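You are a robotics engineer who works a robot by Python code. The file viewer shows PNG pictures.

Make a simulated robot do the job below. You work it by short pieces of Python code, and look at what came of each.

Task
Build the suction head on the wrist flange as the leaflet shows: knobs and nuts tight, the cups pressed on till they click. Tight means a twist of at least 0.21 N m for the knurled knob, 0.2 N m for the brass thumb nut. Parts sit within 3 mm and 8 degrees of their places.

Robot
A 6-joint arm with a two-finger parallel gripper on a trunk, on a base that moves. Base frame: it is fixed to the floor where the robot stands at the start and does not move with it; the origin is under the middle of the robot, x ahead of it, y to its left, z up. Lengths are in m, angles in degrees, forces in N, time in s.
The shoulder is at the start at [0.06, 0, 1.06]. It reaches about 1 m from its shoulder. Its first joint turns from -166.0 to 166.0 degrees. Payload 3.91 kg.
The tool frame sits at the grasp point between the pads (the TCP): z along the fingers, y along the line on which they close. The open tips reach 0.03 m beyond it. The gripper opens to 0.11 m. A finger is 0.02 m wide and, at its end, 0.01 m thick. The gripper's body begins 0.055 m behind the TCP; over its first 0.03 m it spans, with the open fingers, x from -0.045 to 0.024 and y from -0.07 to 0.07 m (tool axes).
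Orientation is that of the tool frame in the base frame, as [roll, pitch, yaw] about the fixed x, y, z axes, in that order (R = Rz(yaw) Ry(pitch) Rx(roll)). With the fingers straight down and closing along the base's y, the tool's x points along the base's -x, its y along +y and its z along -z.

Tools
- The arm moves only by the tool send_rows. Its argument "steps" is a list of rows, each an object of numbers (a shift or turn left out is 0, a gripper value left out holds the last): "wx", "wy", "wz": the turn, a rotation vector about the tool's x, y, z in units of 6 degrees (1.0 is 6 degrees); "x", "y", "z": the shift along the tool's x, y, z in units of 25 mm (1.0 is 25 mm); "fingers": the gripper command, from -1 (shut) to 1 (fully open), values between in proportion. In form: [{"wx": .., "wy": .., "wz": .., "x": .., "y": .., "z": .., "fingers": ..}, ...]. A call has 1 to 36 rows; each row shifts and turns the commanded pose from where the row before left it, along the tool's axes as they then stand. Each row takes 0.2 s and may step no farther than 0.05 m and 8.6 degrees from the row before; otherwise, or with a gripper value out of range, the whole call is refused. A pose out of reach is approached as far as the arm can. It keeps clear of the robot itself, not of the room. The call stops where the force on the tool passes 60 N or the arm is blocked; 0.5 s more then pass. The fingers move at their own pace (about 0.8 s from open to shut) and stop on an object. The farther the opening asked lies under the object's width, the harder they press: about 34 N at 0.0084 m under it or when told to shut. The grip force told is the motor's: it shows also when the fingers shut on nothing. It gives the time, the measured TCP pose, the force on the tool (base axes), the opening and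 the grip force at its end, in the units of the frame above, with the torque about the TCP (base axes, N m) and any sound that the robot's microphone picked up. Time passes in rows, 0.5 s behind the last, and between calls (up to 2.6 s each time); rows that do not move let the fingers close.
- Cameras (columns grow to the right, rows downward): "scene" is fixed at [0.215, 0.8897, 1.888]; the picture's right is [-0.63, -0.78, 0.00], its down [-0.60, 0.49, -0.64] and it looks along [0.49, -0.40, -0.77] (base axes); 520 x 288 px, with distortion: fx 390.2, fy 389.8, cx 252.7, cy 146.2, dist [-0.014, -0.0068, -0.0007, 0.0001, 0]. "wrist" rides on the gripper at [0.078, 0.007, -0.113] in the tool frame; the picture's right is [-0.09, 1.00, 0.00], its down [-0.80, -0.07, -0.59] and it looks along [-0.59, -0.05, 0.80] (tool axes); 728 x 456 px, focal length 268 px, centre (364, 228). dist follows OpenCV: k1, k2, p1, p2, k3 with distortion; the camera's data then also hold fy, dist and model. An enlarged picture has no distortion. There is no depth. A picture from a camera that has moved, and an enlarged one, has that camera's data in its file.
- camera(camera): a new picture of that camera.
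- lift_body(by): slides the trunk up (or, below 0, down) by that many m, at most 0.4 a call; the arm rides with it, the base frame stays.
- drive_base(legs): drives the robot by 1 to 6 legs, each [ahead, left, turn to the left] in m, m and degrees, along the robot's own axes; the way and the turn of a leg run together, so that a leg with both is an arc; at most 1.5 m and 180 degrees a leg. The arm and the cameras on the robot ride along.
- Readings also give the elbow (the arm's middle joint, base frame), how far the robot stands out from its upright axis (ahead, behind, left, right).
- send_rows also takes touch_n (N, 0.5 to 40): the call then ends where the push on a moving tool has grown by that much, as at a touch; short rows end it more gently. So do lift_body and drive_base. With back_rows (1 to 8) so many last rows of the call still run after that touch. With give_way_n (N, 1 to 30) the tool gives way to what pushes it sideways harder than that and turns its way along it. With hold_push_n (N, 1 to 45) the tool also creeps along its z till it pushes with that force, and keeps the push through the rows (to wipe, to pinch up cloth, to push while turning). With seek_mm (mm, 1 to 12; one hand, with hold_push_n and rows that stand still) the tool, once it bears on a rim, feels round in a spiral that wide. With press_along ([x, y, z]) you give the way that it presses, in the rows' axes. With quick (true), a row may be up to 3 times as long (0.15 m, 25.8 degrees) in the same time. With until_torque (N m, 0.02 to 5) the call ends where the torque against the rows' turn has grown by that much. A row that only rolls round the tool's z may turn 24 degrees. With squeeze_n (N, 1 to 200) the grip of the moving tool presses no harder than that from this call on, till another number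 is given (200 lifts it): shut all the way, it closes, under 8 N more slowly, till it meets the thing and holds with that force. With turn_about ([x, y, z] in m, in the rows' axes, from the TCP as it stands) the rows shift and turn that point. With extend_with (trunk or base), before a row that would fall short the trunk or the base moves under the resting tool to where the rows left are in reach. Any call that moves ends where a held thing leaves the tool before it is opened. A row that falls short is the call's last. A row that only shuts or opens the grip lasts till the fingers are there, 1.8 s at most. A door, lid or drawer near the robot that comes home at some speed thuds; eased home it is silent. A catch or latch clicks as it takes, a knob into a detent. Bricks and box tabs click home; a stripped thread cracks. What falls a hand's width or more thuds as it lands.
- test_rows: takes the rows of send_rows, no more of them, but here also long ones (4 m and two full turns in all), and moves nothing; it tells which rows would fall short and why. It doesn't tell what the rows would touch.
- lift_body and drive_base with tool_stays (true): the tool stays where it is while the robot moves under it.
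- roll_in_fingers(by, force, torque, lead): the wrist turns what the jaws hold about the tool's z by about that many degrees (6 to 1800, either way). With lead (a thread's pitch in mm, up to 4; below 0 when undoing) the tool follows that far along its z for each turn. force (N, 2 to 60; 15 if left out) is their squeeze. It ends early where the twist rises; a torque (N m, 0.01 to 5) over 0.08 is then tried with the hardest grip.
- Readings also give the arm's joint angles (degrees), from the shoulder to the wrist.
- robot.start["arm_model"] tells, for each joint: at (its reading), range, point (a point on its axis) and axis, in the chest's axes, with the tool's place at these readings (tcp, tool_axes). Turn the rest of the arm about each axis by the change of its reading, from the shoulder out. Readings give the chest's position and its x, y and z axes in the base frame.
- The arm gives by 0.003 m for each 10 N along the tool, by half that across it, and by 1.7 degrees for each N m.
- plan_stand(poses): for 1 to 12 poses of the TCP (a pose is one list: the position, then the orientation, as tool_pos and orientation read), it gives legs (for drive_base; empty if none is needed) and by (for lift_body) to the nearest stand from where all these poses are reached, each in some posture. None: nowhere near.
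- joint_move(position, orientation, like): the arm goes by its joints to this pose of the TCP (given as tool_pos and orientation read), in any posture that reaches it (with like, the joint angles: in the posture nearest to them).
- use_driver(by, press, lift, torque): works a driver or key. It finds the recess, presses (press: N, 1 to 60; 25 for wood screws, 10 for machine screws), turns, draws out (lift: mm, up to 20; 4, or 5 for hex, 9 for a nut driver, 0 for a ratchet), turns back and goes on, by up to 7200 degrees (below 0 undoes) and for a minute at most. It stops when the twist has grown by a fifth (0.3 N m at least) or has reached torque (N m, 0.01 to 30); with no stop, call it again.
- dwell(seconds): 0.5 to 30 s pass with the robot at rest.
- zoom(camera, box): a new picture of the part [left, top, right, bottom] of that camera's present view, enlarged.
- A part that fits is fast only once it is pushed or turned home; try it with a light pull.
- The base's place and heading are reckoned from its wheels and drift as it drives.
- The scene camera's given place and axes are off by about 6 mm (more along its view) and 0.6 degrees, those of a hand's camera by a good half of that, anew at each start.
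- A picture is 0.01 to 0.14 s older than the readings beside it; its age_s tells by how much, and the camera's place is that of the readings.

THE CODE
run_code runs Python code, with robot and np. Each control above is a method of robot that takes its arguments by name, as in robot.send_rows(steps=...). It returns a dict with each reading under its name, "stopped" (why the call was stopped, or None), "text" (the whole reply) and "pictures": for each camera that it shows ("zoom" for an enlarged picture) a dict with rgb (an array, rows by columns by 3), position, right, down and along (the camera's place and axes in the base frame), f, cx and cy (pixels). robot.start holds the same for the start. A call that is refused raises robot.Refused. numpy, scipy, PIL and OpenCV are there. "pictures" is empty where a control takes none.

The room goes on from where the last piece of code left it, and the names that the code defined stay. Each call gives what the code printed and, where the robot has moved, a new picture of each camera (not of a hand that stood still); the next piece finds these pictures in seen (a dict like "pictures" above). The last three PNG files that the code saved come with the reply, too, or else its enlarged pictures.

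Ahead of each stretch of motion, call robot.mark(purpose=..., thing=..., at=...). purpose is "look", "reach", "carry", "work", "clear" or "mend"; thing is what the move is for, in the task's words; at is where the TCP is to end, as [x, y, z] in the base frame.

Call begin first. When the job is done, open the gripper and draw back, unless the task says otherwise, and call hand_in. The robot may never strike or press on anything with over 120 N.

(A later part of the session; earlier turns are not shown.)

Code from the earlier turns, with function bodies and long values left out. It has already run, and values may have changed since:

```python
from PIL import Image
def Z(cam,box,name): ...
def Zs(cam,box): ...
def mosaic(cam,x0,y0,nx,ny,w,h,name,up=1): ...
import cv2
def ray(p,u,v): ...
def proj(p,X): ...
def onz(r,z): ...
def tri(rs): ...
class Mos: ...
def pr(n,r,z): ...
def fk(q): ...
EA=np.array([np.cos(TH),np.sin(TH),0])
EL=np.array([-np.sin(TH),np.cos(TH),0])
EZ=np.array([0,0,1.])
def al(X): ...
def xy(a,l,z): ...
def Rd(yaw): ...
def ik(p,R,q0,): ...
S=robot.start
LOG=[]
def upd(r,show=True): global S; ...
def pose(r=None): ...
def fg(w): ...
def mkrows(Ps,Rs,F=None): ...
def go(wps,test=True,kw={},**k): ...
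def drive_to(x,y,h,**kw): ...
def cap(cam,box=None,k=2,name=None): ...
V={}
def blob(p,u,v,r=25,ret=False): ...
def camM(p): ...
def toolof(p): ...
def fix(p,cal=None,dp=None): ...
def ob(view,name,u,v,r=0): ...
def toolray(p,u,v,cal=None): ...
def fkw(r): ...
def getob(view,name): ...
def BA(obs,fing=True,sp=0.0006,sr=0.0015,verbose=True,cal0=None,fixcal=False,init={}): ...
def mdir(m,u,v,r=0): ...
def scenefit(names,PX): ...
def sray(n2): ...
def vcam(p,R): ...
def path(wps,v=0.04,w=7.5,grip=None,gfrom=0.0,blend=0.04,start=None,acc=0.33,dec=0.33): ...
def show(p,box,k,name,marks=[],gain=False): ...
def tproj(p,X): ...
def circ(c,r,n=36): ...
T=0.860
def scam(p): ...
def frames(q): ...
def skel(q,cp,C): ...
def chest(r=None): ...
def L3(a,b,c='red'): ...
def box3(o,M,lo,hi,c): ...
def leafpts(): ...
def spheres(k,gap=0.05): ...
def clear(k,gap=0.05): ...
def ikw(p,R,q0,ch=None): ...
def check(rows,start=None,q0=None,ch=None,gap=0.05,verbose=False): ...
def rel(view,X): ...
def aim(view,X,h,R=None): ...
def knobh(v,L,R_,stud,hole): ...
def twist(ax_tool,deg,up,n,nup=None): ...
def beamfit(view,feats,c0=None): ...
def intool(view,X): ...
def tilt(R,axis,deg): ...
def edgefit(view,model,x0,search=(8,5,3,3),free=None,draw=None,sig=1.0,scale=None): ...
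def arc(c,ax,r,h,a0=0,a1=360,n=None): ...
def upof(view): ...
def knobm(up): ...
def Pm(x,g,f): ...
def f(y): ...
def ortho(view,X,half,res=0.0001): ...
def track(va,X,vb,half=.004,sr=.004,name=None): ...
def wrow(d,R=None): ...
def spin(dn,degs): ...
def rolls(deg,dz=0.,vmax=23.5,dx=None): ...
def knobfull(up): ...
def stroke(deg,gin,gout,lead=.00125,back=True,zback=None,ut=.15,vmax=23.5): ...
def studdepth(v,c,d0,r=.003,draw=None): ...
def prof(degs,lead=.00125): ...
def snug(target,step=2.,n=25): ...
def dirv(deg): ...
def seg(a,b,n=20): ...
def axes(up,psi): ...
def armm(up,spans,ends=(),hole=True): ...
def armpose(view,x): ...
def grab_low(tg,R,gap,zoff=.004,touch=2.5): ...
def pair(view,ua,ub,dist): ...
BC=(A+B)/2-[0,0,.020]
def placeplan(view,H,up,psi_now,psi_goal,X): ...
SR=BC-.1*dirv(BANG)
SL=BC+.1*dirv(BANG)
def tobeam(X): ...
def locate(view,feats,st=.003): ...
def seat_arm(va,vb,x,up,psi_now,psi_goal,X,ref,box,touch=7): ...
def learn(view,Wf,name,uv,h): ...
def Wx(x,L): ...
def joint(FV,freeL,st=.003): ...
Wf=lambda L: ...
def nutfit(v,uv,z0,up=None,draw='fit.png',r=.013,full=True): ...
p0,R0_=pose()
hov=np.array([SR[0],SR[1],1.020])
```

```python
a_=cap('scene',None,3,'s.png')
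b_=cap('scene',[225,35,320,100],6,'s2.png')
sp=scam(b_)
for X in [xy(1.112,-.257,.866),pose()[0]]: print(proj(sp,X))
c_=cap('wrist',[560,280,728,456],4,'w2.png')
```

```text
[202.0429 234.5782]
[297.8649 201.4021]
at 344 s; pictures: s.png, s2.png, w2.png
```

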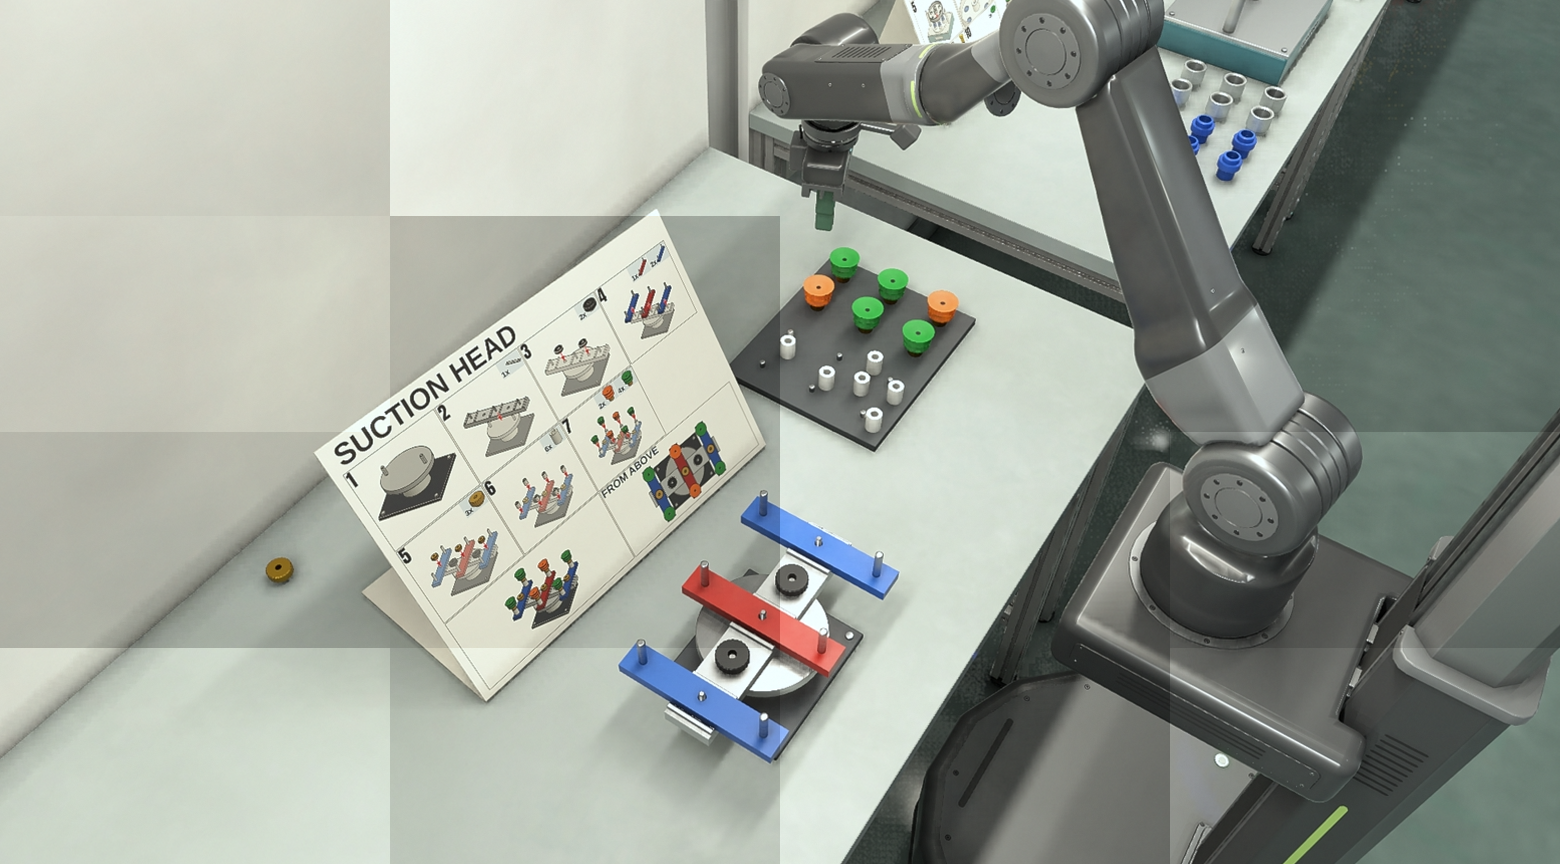

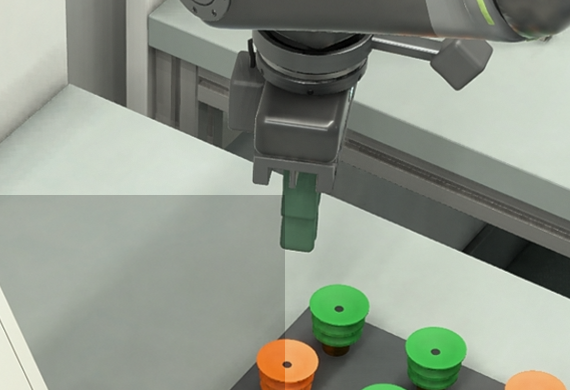

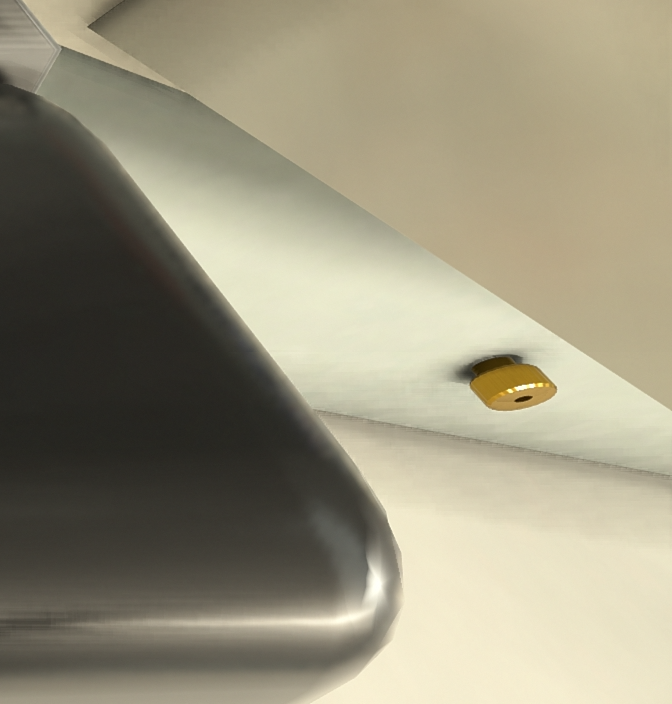

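```python
r=upd(robot.dwell(seconds=.5))
def topmap(p,a0,a1,l0,l1,z=.866,res=.001):
    A_,L_=np.meshgrid(np.arange(a1,a0,-res),np.arange(l1,l0,-res),indexing='ij')
    X=A_[...,None]*EA+L_[...,None]*EL+z*EZ
    uv=proj(p,X);dep=(X-p['position'])@p['along'];uv[dep<0]=-10
    return cv2.remap(p['rgb'],uv[...,0].astype(np.float32),uv[...,1].astype(np.float32),cv2.INTER_LINEAR)
sa=scam(cap('scene',None,3));wa=fix(cap('wrist',None,2))
m1=topmap(sa,.58,1.30,-.42,.25);m2=topmap(wa,.58,1.30,-.42,.25)
Image.fromarray(np.hstack([m1,m2])).save('map.png')
```

```text
t 344.2 stop None pos [1.0188, 0.1065, 0.9812] ori [-179.9, 0.3, -140.4] F [0.4, 0.1, -0.3] Tq [-0.01, -0.02, -0.01] gap 0.0 26.4 q [10.0, 48.9, 0.0, 65.3, 0.1, 65.4, -33.3]
  > mean force: [-0.01, -0.15, 0.01]
at 344 s; pictures: scene, wrist, map.png
```

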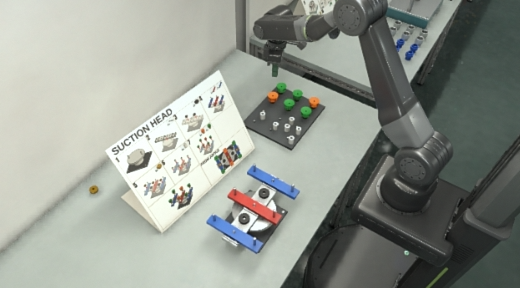

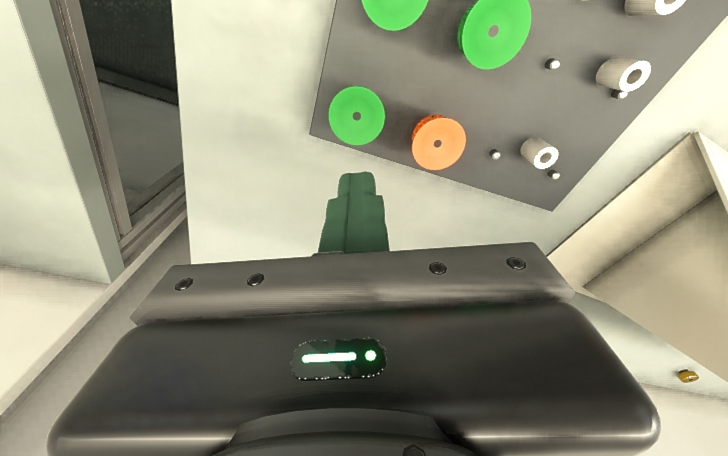

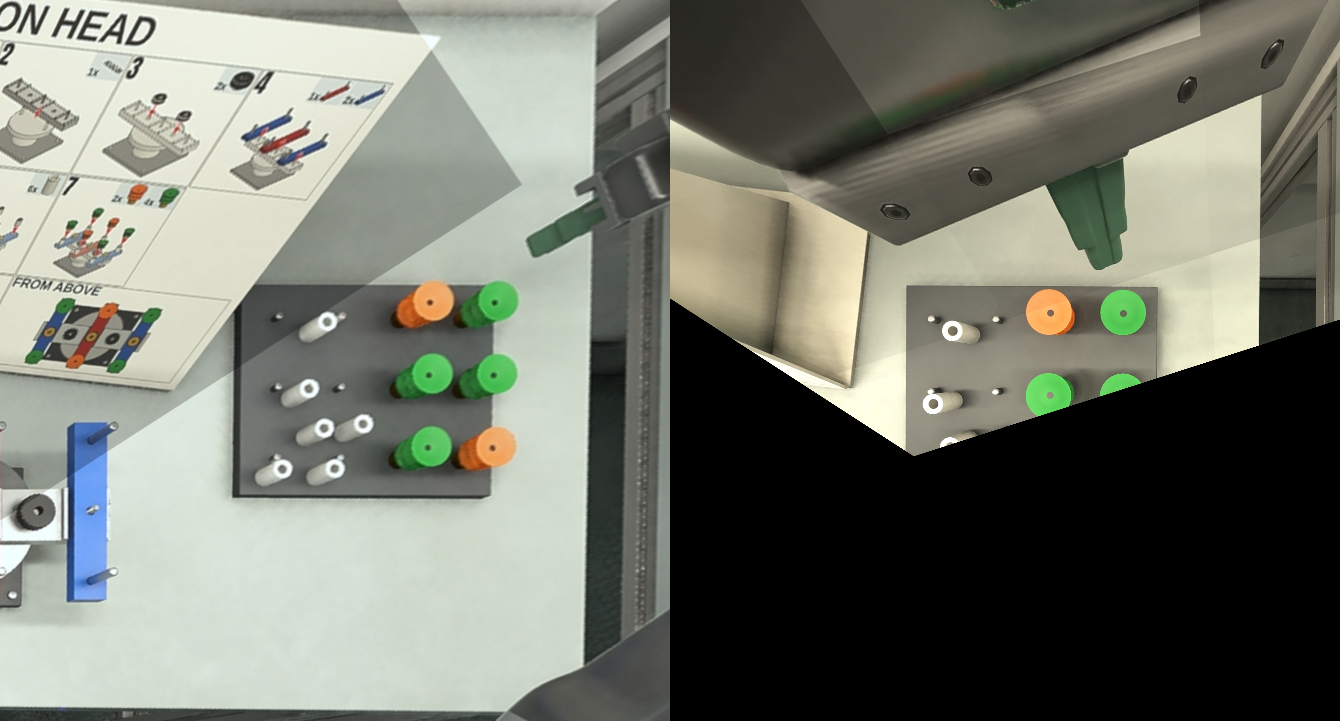

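```python
print('seen nut',al(onz(ray(wa,1377,757),.873)))
tgt=xy(1.09,-0.15,1.04)
rows=path([(tgt,Rd(275))],grip=.045)
check(rows,gap=.045)
robot.mark(purpose='mend',thing='dropped brass thumb nut',at=[float(v) for v in tgt])
go([(tgt,Rd(275))],grip=.045)
wa=fix(cap('wrist',None,2,'w.png'))
```

```text
seen nut [1.2341 0.4968 0.873 ]
rows 11 leaf/wall/table [(0.148, 'wrist', 5), (0.136, 'body', 10), (0.14, 'upper', 0)] ik 0.0 dq 6.0 q [  5.  55.   0.  43.   0.  82. -84.]
t 346.9 stop None pos [1.0851, 0.1729, 1.0399] ori [-179.9, 0.0, -84.9] F [-0.6, -0.7, -0.4] Tq [0.03, -0.05, -0.02] gap 0.045 0.0 q [4.9, 54.7, 0.0, 44.0, 0.0, 81.0, -83.6]
  > joints allow a turn about the tool's z of: [250.0, -80.0]
at 347 s; pictures: scene, wrist, w.png
```

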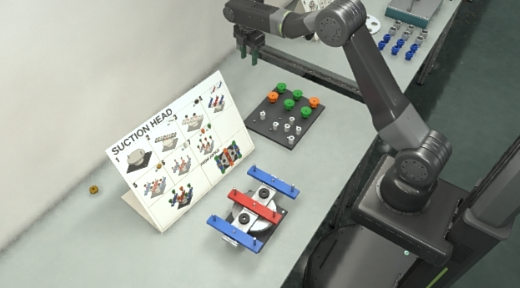

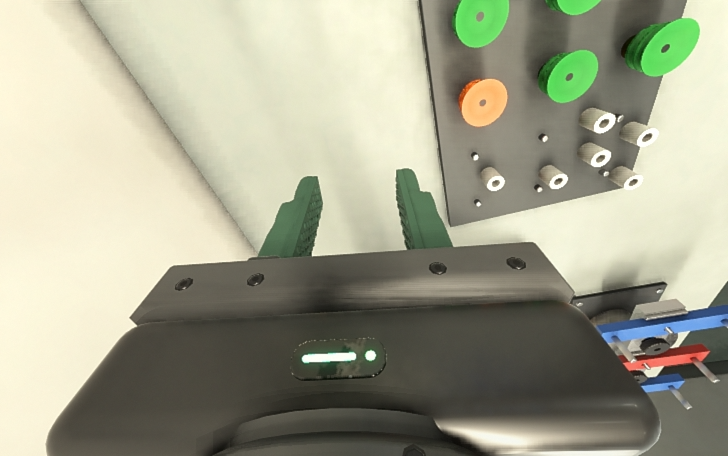

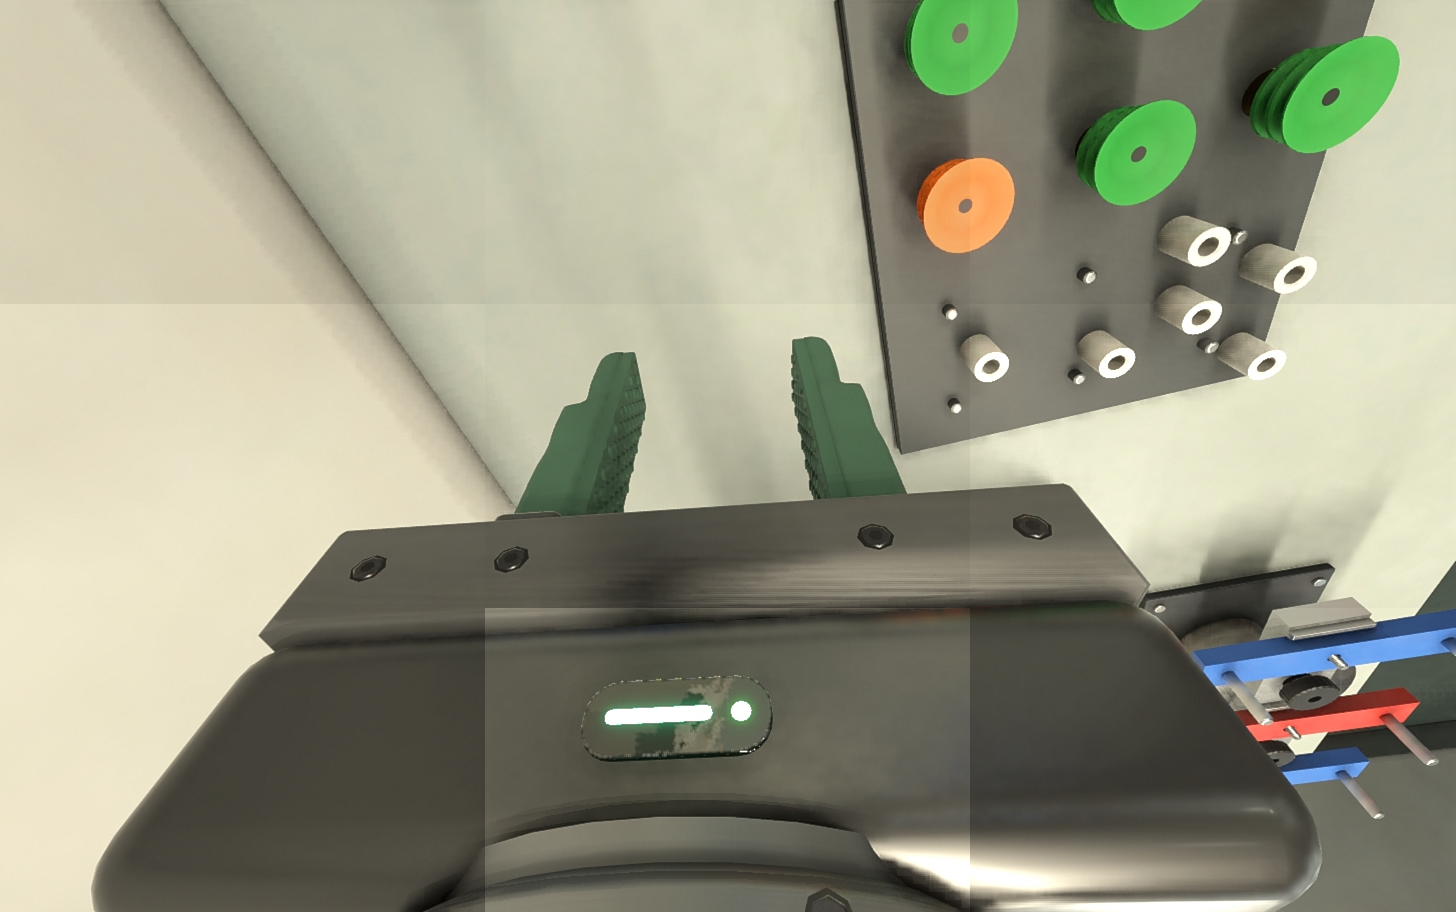

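```python
sa=scam(cap('scene',None,3,'s.png'))
m1=topmap(sa,.58,1.30,-.42,.25);m2=topmap(wa,.58,1.30,-.42,.25)
Image.fromarray(np.hstack([m1,m2])).save('map.png')
b_=cap('scene',[225,35,400,135],5,'s2.png')
```

```text
at 347 s; pictures: s.png, map.png, s2.png
```

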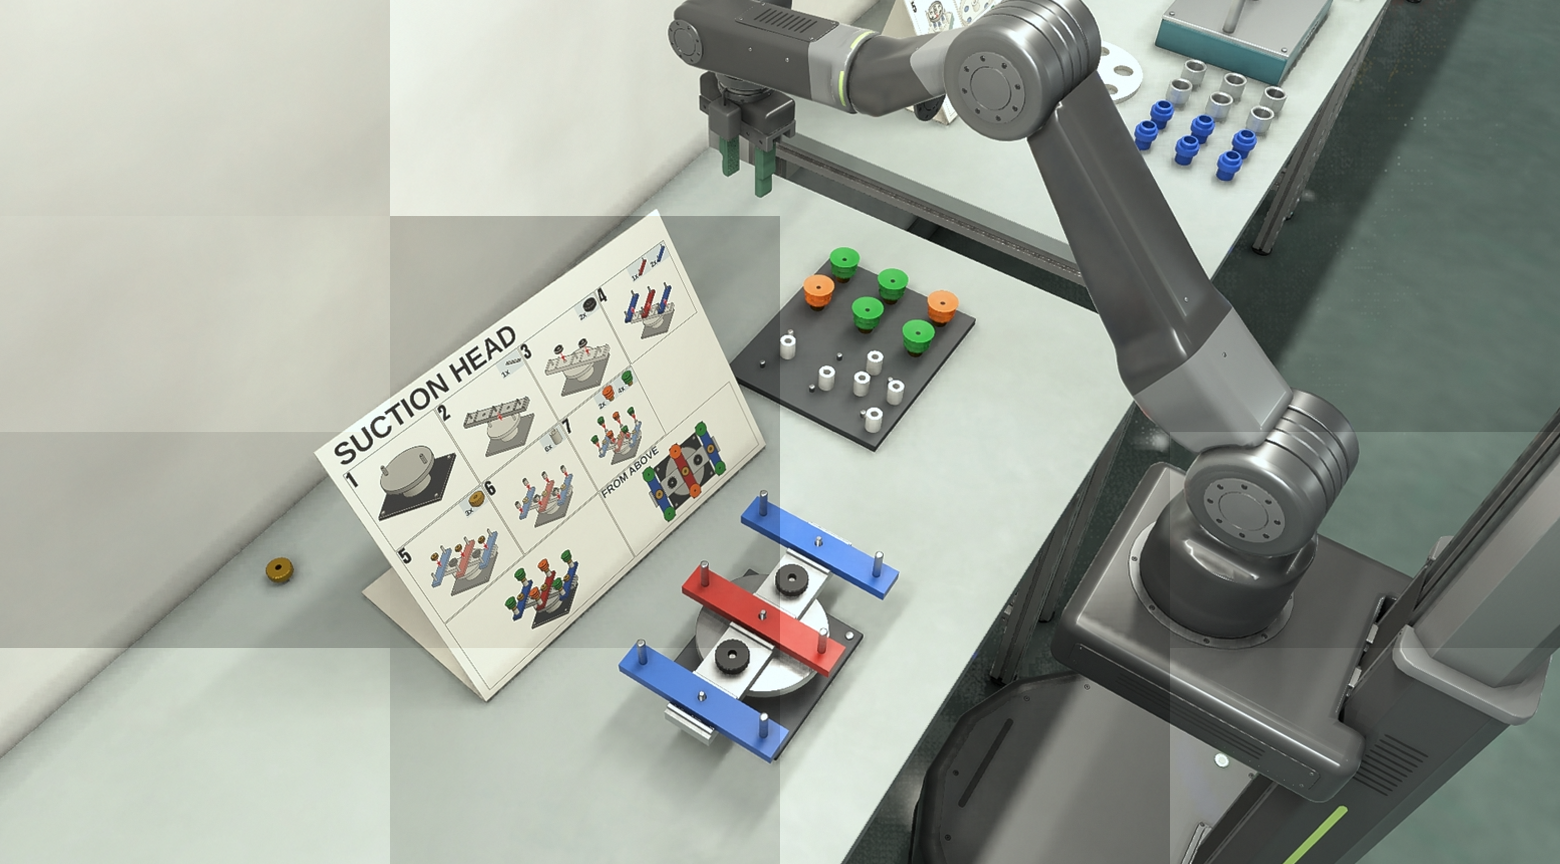

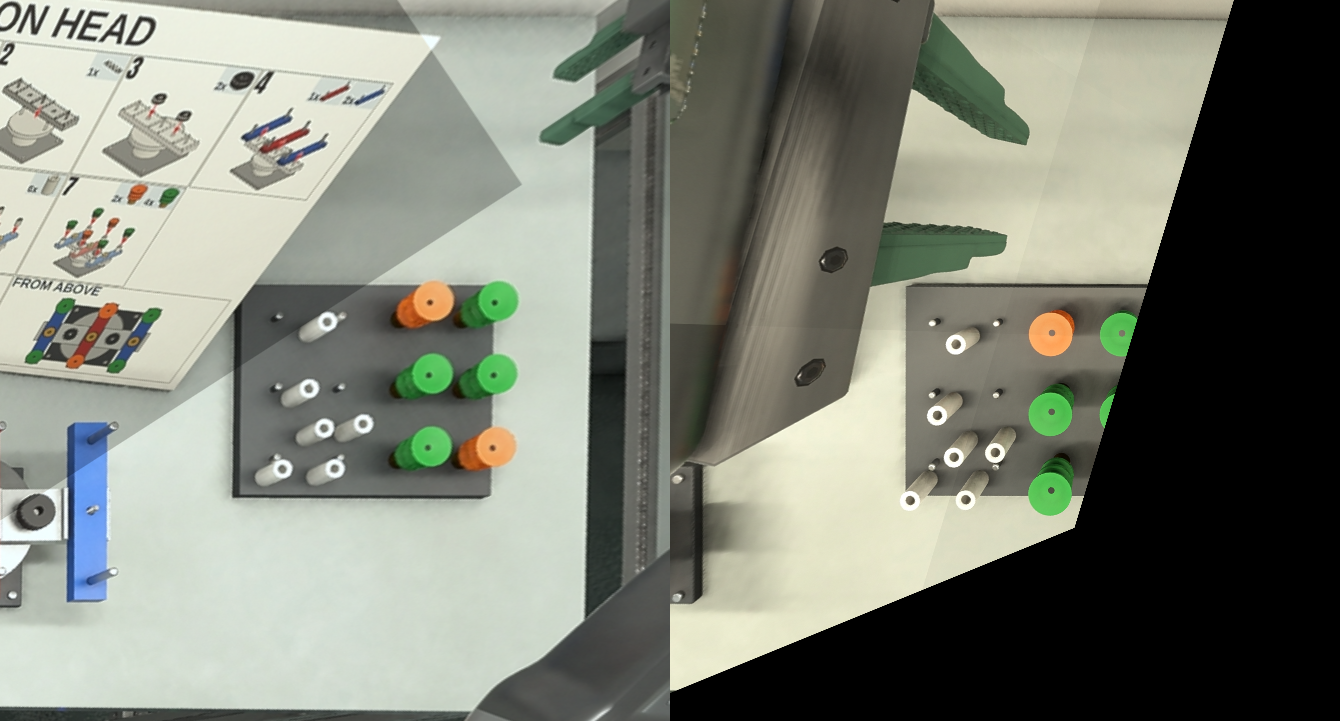

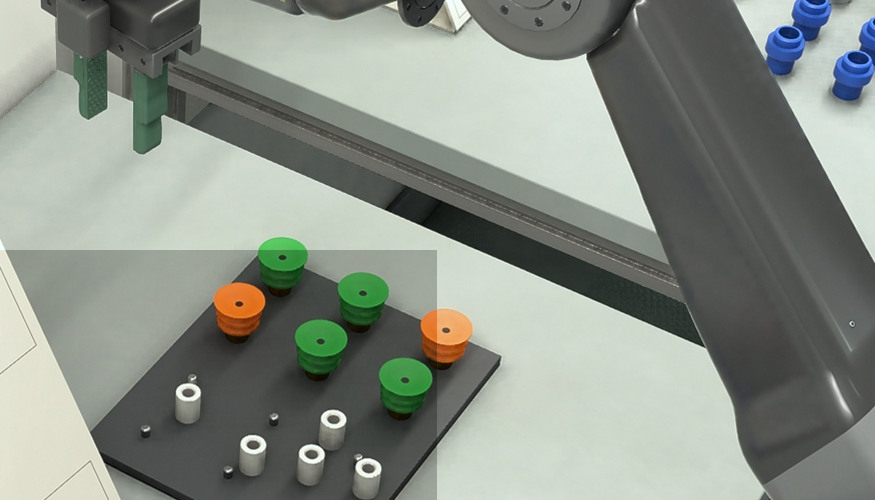

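```python
import matplotlib
def Rt(th,ph):
    "tool leaning th from the vertical towards bench azimuth ph, camera on top"
    h=np.cos(np.radians(ph))*EA+np.sin(np.radians(ph))*EL
    z=np.sin(np.radians(th))*h-np.cos(np.radians(th))*EZ;x=np.cos(np.radians(th))*h+np.sin(np.radians(th))*EZ
    return np.c_[x,np.cross(z,x),z]
def tcp_for(N,th,ph,back=.005,gapz=.002):
    R=Rt(th,ph);h=np.cos(np.radians(ph))*EA+np.sin(np.radians(ph))*EL
    corner=np.array([N[0],N[1],T+gapz])+h*back
    return corner-R@np.array([-.01,0,.03]),R
N3=xy(1.212,.173,.868)
cp,C=chest();print(al(cp))
for da,dl,dz in [(0,0,0),(.03,0,0),(.03,0,.06),(.03,.08,.06),(.03,-.06,.06)]:
  ch=(cp+xy(da,dl,dz),C)
  for th in (35,45,55,65):
    out=[]
    for ph in (50,60,70,80,90):
        p_,R_=tcp_for(N3,th,ph);q,e=ikw(p_,R_,[0,60,0,40,-50,60,80],ch);c=clear(skel(q,*ch),.045)
        out.append('%d:e%.3f L%.3f%s W%.3f'%(ph,e,c[0][0],c[0][1][:2],c[1][0]))
    print((da,dl,dz),th,' | '.join(out))
for l in LOG:
    if l['stopped'] and 'left the tool' in l['stopped']: print(l['t'],l['stopped'],l['tool_pos'])
print(sorted(set((l['finger_gap'],round(l['finger_force'])) for l in LOG if l['finger_force']>10)))
```

```text
[ 0.3678 -0.0201  1.06  ]
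(0, 0, 0) 35 50:e0.000 L-0.031fo W0.039 | 60:e0.000 L-0.032fo W0.037 | 70:e0.000 L-0.033fo W0.030 | 80:e0.000 L-0.034fo W0.022 | 90:e0.000 L-0.034fo W0.015
(0, 0, 0) 45 50:e0.000 L-0.031fo W0.041 | 60:e0.000 L-0.032fo W0.039 | 70:e0.000 L-0.034fo W0.035 | 80:e0.000 L-0.028fo W0.025 | 90:e0.000 L-0.025fo W0.015
(0, 0, 0) 55 50:e0.000 L-0.033fo W0.042 | 60:e0.000 L-0.019fo W0.040 | 70:e0.000 L-0.006fo W0.038 | 80:e0.000 L0.000fo W0.027 | 90:e0.000 L0.005fo W0.015
(0, 0, 0) 65 50:e0.000 L0.001bo W0.044 | 60:e0.000 L0.013bo W0.041 | 70:e0.000 L0.023fo W0.039 | 80:e0.000 L0.028fo W0.029 | 90:e0.000 L0.027el W0.015
(0.03, 0, 0) 35 50:e0.000 L-0.031fo W0.039 | 60:e0.000 L-0.032fo W0.037 | 70:e0.000 L-0.032fo W0.030 | 80:e0.000 L-0.035fo W0.022 | 90:e0.000 L-0.033fo W0.015
(0.03, 0, 0) 45 50:e0.000 L-0.033fo W0.041 | 60:e0.000 L-0.034fo W0.039 | 70:e0.000 L-0.034fo W0.035 | 80:e0.000 L-0.028fo W0.025 | 90:e0.000 L-0.026fo W0.015
(0.03, 0, 0) 55 50:e0.000 L-0.030fo W0.042 | 60:e0.000 L-0.016fo W0.040 | 70:e0.000 L-0.005fo W0.038 | 80:e0.000 L0.001fo W0.027 | 90:e0.000 L0.004fo W0.015
(0.03, 0, 0) 65 50:e0.000 L0.001bo W0.044 | 60:e0.000 L0.013bo W0.041 | 70:e0.000 L0.025fo W0.039 | 80:e0.000 L0.029fo W0.029 | 90:e0.000 L0.029el W0.015
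(0.03, 0, 0.06) 35 50:e0.000 L-0.032fo W0.039 | 60:e0.000 L-0.026fo W0.037 | 70:e0.000 L-0.024fo W0.030 | 80:e0.000 L-0.025fo W0.022 | 90:e0.000 L-0.029fo W0.015
(0.03, 0, 0.06) 45 50:e0.000 L-0.036fo W0.041 | 60:e0.000 L-0.034fo W0.039 | 70:e0.000 L-0.030fo W0.035 | 80:e0.000 L-0.029fo W0.025 | 90:e0.000 L-0.027fo W0.015
(0.03, 0, 0.06) 55 50:e0.000 L-0.025fo W0.042 | 60:e0.000 L-0.013fo W0.040 | 70:e0.000 L-0.005fo W0.038 | 80:e0.000 L0.001fo W0.027 | 90:e0.000 L0.003fo W0.015
(0.03, 0, 0.06) 65 50:e0.000 L0.001bo W0.044 | 60:e0.000 L0.013bo W0.041 | 70:e0.000 L0.025fo W0.039 | 80:e0.000 L0.029fo W0.029 | 90:e0.000 L0.029el W0.015
(0.03, 0.08, 0.06) 35 50:e0.000 L-0.028fo W0.039 | 60:e0.000 L-0.022fo W0.037 | 70:e0.000 L-0.020fo W0.030 | 80:e0.000 L-0.022fo W0.022 | 90:e0.000 L-0.027fo W0.015
(0.03, 0.08, 0.06) 45 50:e0.000 L-0.035fo W0.041 | 60:e0.000 L-0.031fo W0.039 | 70:e0.000 L-0.028fo W0.035 | 80:e0.000 L-0.033fo W0.025 | 90:e0.000 L-0.032fo W0.015
(0.03, 0.08, 0.06) 55 50:e0.000 L-0.030fo W0.042 | 60:e0.000 L-0.023fo W0.040 | 70:e0.000 L-0.017fo W0.038 | 80:e0.000 L-0.013fo W0.027 | 90:e0.000 L-0.014fo W0.015
(0.03, 0.08, 0.06) 65 50:e0.000 L0.000fo W0.044 | 60:e0.000 L0.007fo W0.041 | 70:e0.000 L0.011fo W0.039 | 80:e0.000 L0.012fo W0.029 | 90:e0.000 L0.007el W0.015
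(0.03, -0.06, 0.06) 35 50:e0.000 L-0.031fo W0.039 | 60:e0.000 L-0.030fo W0.037 | 70:e0.000 L-0.028fo W0.030 | 80:e0.000 L-0.030fo W0.022 | 90:e0.000 L-0.035fo W0.015
(0.03, -0.06, 0.06) 45 50:e0.000 L-0.032fo W0.041 | 60:e0.000 L-0.035fo W0.039 | 70:e0.000 L-0.031fo W0.035 | 80:e0.000 L-0.021fo W0.025 | 90:e0.000 L-0.015fo W0.015
(0.03, -0.06, 0.06) 55 50:e0.000 L-0.023fo W0.042 | 60:e0.000 L-0.008fo W0.040 | 70:e0.000 L0.004fo W0.038 | 80:e0.000 L0.011fo W0.027 | 90:e0.000 L0.016fo W0.015
(0.03, -0.06, 0.06) 65 50:e0.000 L0.001bo W0.044 | 60:e0.000 L0.013bo W0.041 | 70:e0.000 L0.029bo W0.039 | 80:e0.000 L0.041fo W0.029 | 90:e0.000 L0.044fo W0.015
12.1 stopped in row 8: the held thing left the tool; the commanded pose is now the measured one [0.7062, 0.1655, 0.9989]
342.1 stopped in row 9: the held thing left the tool; the commanded pose is now the measured one [1.0197, 0.105, 0.9816]
[(0.0, 26), (0.025, 34), (0.0291, 34), (0.0293, 34), (0.0294, 34), (0.03, 34), (0.0301, 34), (0.0302, 33), (0.0302, 34), (0.0303, 34), (0.0305, 15), (0.0306, 14), (0.0306, 16), (0.0306, 17), (0.0307, 17), (0.0307, 34), (0.0307, 35), (0.0308, 34), (0.0479, 35), (0.0481, 34), (0.0551, 31), (0.0559, 14), (0.0747, 18)]
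at 347 s; pictures: none, as the robot has not moved
```

```python
for th in (58,60,62,65):
    out=[]
    for ph in (70,75,80,85):
        p_,R_=tcp_for(N3,th,ph);q,e=ikw(p_,R_,[0,60,0,40,-50,60,80]);c=clear(skel(q,*chest()),.045)
        out.append('%d:L%.3f%s W%.3f T%.3f%s'%(ph,c[0][0],c[0][1][:2],c[1][0],c[2][0],c[2][1][:2]))
    print(th,' | '.join(out),q.round(0))
Rm=tilt(Rd(190),EA,28)
print(Rm[:,2]@EL)
wps=[(xy(1.12,-0.13,1.01),Rm),(xy(1.16,-0.09,.965),Rt(62,78))]
rows=path(wps);_=check(rows,gap=.045,verbose=True)
print(robot.test_rows(steps=rows)['text'])
```

```text
58 70:L0.003fo W0.038 T0.017bo | 75:L0.007fo W0.035 T0.017bo | 80:L0.009fo W0.028 T0.017bo | 85:L0.012fo W0.021 T0.017bo [-3. 85.  0. 12. 59. 79. 88.]
60 70:L0.008fo W0.039 T0.014bo | 75:L0.013fo W0.035 T0.014bo | 80:L0.016fo W0.028 T0.014bo | 85:L0.018fo W0.021 T0.014bo [-3. 86.  0. 12. 61. 80. 87.]
62 70:L0.014fo W0.039 T0.010bo | 75:L0.018fo W0.036 T0.010bo | 80:L0.021fo W0.029 T0.010bo | 85:L0.023fo W0.022 T0.010bo [-2. 86.  0. 12. 63. 80. 86.]
65 70:L0.023fo W0.039 T0.005bo | 75:L0.026fo W0.037 T0.005bo | 80:L0.028fo W0.029 T0.005bo | 85:L0.030fo W0.022 T0.005bo [-2. 87.  0. 12. 66. 81. 85.]
0.4694715627858909
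0 [ 1.0891 -0.1496  1.0393] [  5.  55.   0.  43.   0.  82. -82.] [(0.151, 'wrist'), (0.136, 'body'), (0.14, 'upper')] 0.0
1 [ 1.0906 -0.1487  1.0379] [  5.  56.   0.  42.   1.  84. -79.] [(0.153, 'fore'), (0.133, 'body'), (0.14, 'upper')] 0.0
2 [ 1.0929 -0.1472  1.0357] [  6.  57.   0.  40.   3.  86. -73.] [(0.156, 'fore'), (0.129, 'body'), (0.14, 'upper')] 0.0
3 [ 1.0955 -0.1456  1.0333] [  6.  58.   0.  37.   5.  89. -67.] [(0.159, 'fore'), (0.125, 'body'), (0.14, 'upper')] 0.0
4 [ 1.0981 -0.1439  1.0308] [  7.  60.   0.  35.   7.  91. -60.] [(0.161, 'body'), (0.123, 'body'), (0.14, 'upper')] 0.0
5 [ 1.1007 -0.1423  1.0283] [  7.  61.   0.  33.  10.  93. -54.] [(0.161, 'body'), (0.118, 'wrist'), (0.14, 'upper')] 0.0
6 [ 1.1033 -0.1406  1.0259] [  8.  62.   0.  31.  12.  94. -47.] [(0.161, 'body'), (0.113, 'wrist'), (0.14, 'upper')] 0.0
7 [ 1.1059 -0.139   1.0234] [  8.  63.   0.  30.  15.  95. -41.] [(0.163, 'body'), (0.11, 'wrist'), (0.14, 'upper')] 0.0
8 [ 1.1085 -0.1373  1.0209] [  9.  63.   0.  29.  17.  96. -34.] [(0.165, 'body'), (0.109, 'wrist'), (0.14, 'upper')] 0.0
9 [ 1.1111 -0.1357  1.0185] [ 10.  64.   0.  28.  19.  96. -27.] [(0.169, 'body'), (0.108, 'wrist'), (0.14, 'upper')] 0.0
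10 [ 1.1137 -0.134   1.016 ] [ 10.  64.   0.  28.  22.  96. -21.] [(0.171, 'body'), (0.108, 'wrist'), (0.14, 'upper')] 0.0
11 [ 1.1163 -0.1324  1.0136] [ 11.  64.   0.  28.  24.  95. -14.] [(0.172, 'body'), (0.109, 'wrist'), (0.14, 'upper')] 0.0
12 [ 1.1189 -0.1306  1.011 ] [11. 64.  0. 29. 26. 93. -8.] [(0.174, 'body'), (0.111, 'wrist'), (0.14, 'upper')] 0.0
13 [ 1.1217 -0.1282  1.008 ] [12. 65.  0. 27. 29. 94. -1.] [(0.177, 'body'), (0.108, 'wrist'), (0.14, 'upper')] 0.0
14 [ 1.1247 -0.1253  1.0047] [12. 67.  0. 25. 31. 97.  6.] [(0.181, 'body'), (0.102, 'wrist'), (0.14, 'upper')] 0.0
15 [ 1.1277 -0.1223  1.0013] [13. 69.  0. 23. 34. 99. 13.] [(0.186, 'body'), (0.097, 'wrist'), (0.14, 'upper')] 0.0
16 [ 1.1308 -0.1192  0.9979] [ 13.  70.   0.  21.  37. 100.  20.] [(0.189, 'cam'), (0.093, 'wrist'), (0.14, 'upper')] 0.0
17 [ 1.1338 -0.1162  0.9945] [ 13.  71.   0.  19.  40. 101.  27.] [(0.186, 'cam'), (0.09, 'wrist'), (0.14, 'upper')] 0.0
18 [ 1.1368 -0.1132  0.9911] [ 14.  72.   0.  18.  42. 102.  34.] [(0.185, 'cam'), (0.088, 'wrist'), (0.138, 'body')] 0.0
19 [ 1.1398 -0.1102  0.9877] [ 14.  73.   0.  18.  45. 102.  40.] [(0.181, 'finger'), (0.087, 'body'), (0.133, 'body')] 0.0
20 [ 1.1428 -0.1072  0.9843] [ 15.  74.   0.  18.  48. 101.  47.] [(0.175, 'finger'), (0.084, 'body'), (0.128, 'body')] 0.0
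21 [ 1.1459 -0.1041  0.9809] [ 15.  74.   0.  18.  51. 100.  53.] [(0.169, 'finger'), (0.082, 'body'), (0.122, 'body')] 0.0
22 [ 1.1489 -0.1011  0.9775] [16. 75.  0. 19. 53. 98. 59.] [(0.164, 'finger'), (0.08, 'body'), (0.114, 'body')] 0.0
23 [ 1.1519 -0.0981  0.9741] [16. 75.  0. 21. 56. 97. 65.] [(0.158, 'finger'), (0.079, 'body'), (0.107, 'body')] 0.0
24 [ 1.1549 -0.0951  0.9707] [16. 74.  0. 22. 58. 94. 70.] [(0.154, 'finger'), (0.08, 'body'), (0.101, 'body')] 0.0
25 [ 1.1576 -0.0924  0.9677] [16. 74.  0. 24. 60. 92. 75.] [(0.15, 'finger'), (0.08, 'body'), (0.095, 'body')] 0.0
26 [ 1.1593 -0.0907  0.9658] [17. 74.  0. 25. 61. 91. 78.] [(0.148, 'finger'), (0.08, 'body'), (0.092, 'body')] 0.0
27 [ 1.16  -0.09   0.965] [17. 74.  0. 25. 62. 90. 79.] [(0.147, 'finger'), (0.08, 'body'), (0.09, 'body')] 0.0
rows 28 leaf/wall/table [(0.147, 'finger', 27), (0.079, 'body', 23), (0.09, 'body', 27)] ik 0.0 dq 7.1 q [17. 74.  0. 25. 62. 90. 79.]
every row is in reach
at 347 s; pictures: scene, wrist
```

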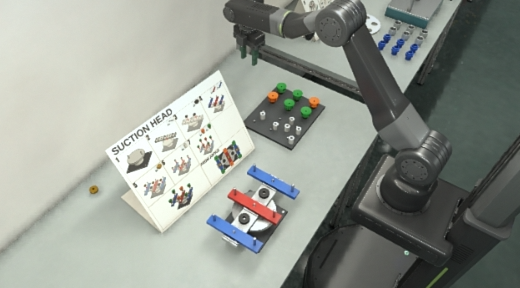

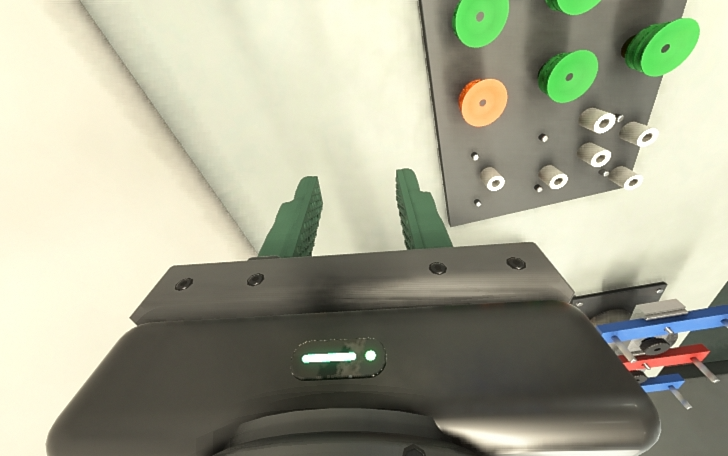

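```python
robot.mark(purpose='reach',thing='brass thumb nuts behind the leaflet',at=[float(v) for v in tcp_for(N3,62,78)[0]])
go(wps)
V['B']=cap('wrist',None,2,'w.png')
sa=cap('scene',[150,0,400,160],4,'s.png')
```

```text
t 353.0 stop None pos [1.1347, 0.2493, 0.9661] ori [179.9, -62.1, 94.8] F [-0.5, -0.2, -0.4] Tq [-0.02, 0.0, 0.0] gap 0.045 0.1 q [16.6, 73.6, 0.0, 25.9, 61.6, 89.8, 79.1]
  > joints allow a turn about the tool's z of: [90.0, -250.0]
at 353 s; pictures: scene, wrist, w.png, s.png
```

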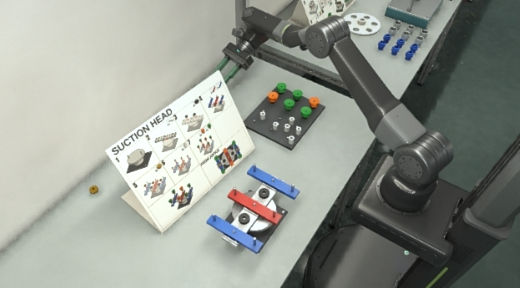

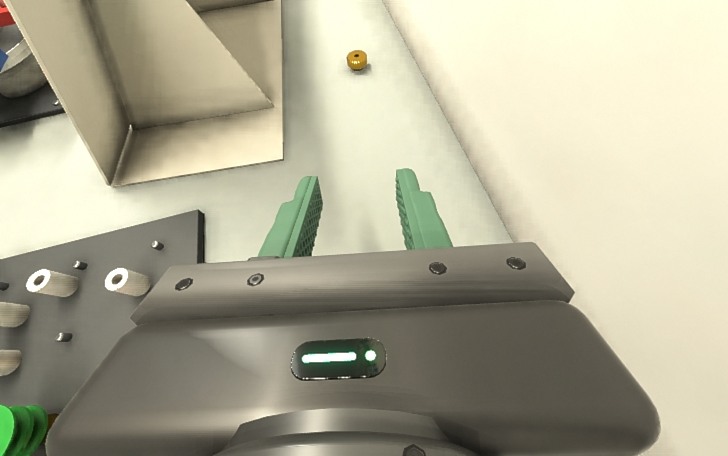

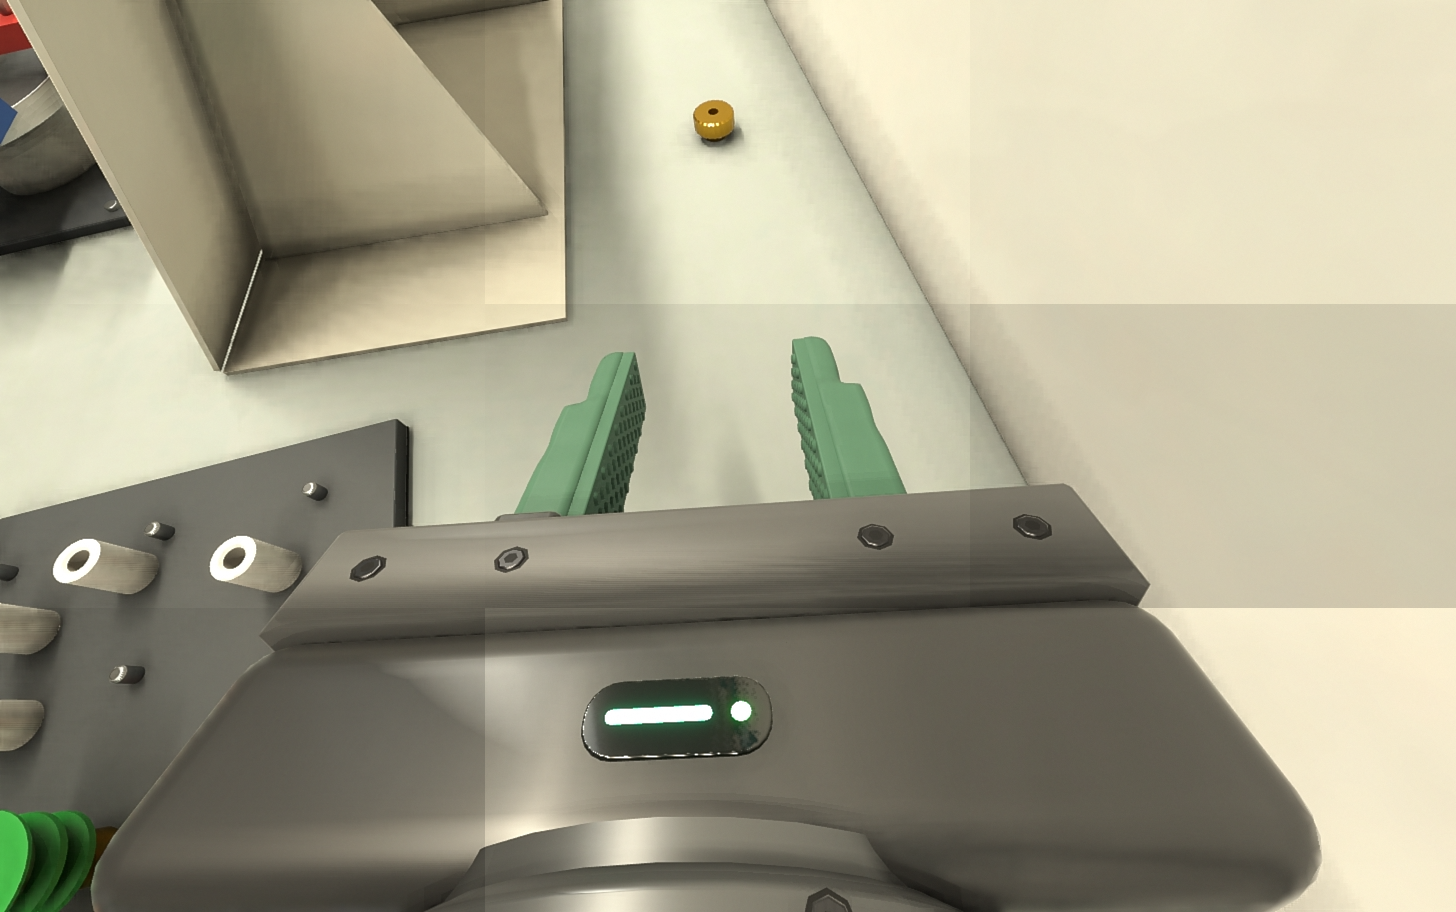

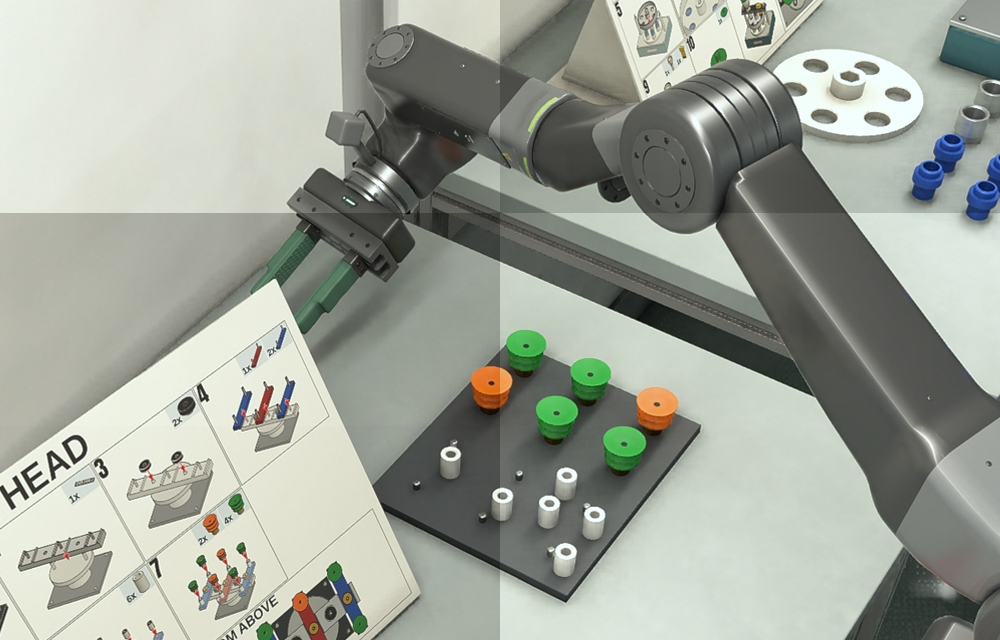

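```python
wb=fix(V['B'])
print('nut3',al(onz(ray(wb,713,111),.873)))
m1=topmap(wa,.85,1.30,-.25,.5);m2=topmap(wb,.85,1.30,-.25,.5)
Image.fromarray(np.hstack([m1,m2])).save('map.png')
sa=cap('scene',[260,144,520,288],5,'s1.png')
sb=cap('scene',[260,0,520,144],5,'s2.png')
```

```text
nut3 [1.2176 0.1839 0.873 ]
at 353 s; pictures: map.png, s1.png, s2.png
```

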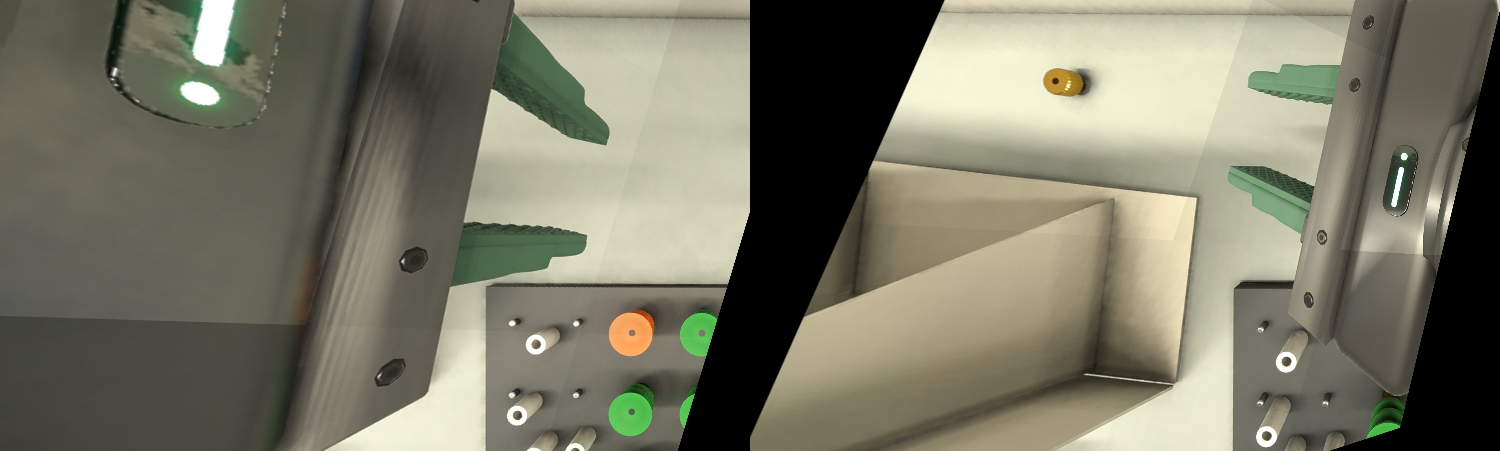

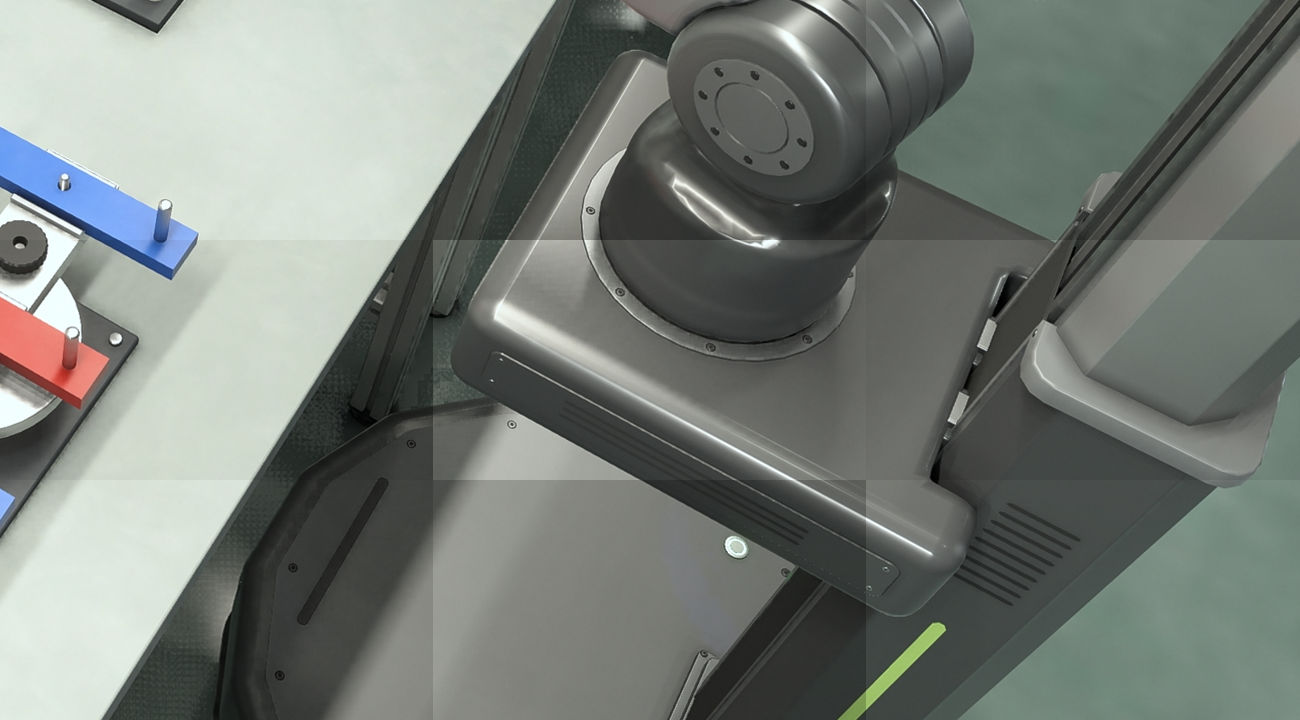

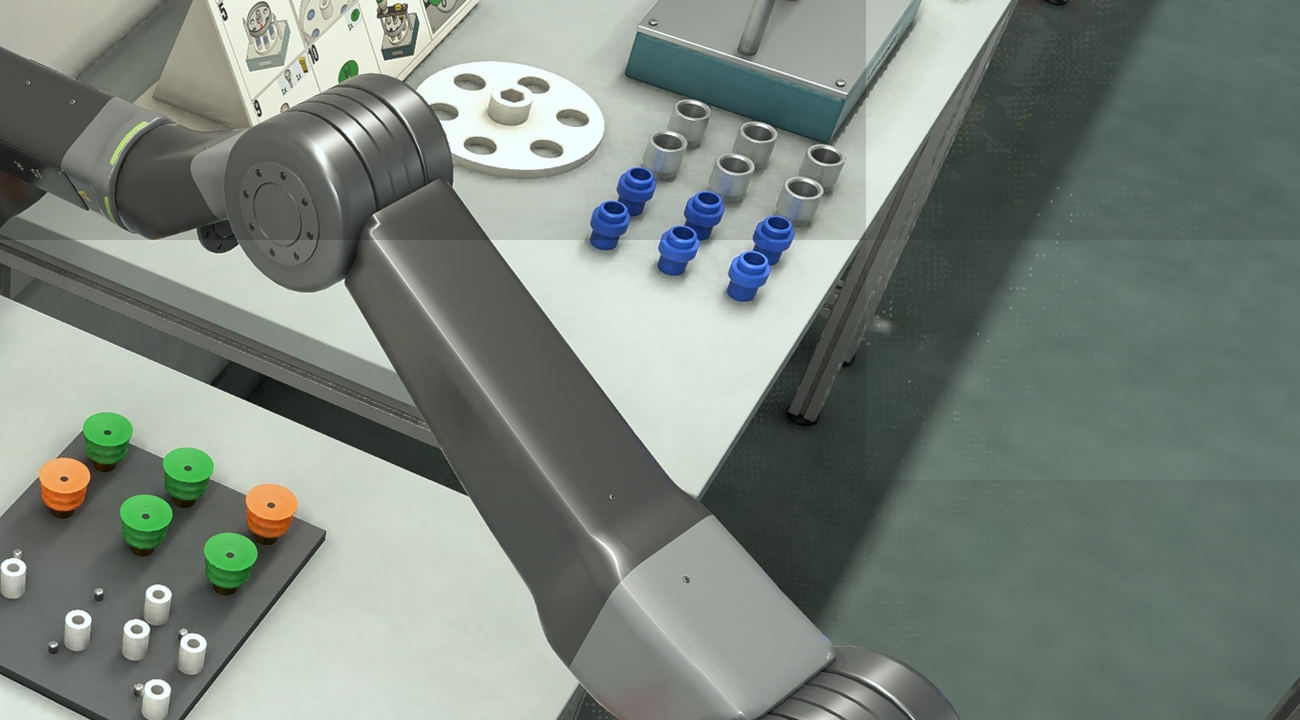

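```python
def boost(p,name,g=.55):
    a=p['rgb'].astype(float)/255;Image.fromarray((a**g*255).astype(np.uint8)).save(name)
p1=cap('scene',[400,0,520,100],6);boost(p1,'f1.png')
p2=cap('scene',[270,50,400,160],6);boost(p2,'f2.png')
p3=cap('scene',[270,150,400,288],6);boost(p3,'f3.png')
```

```text
at 353 s; pictures: f1.png, f2.png, f3.png
```

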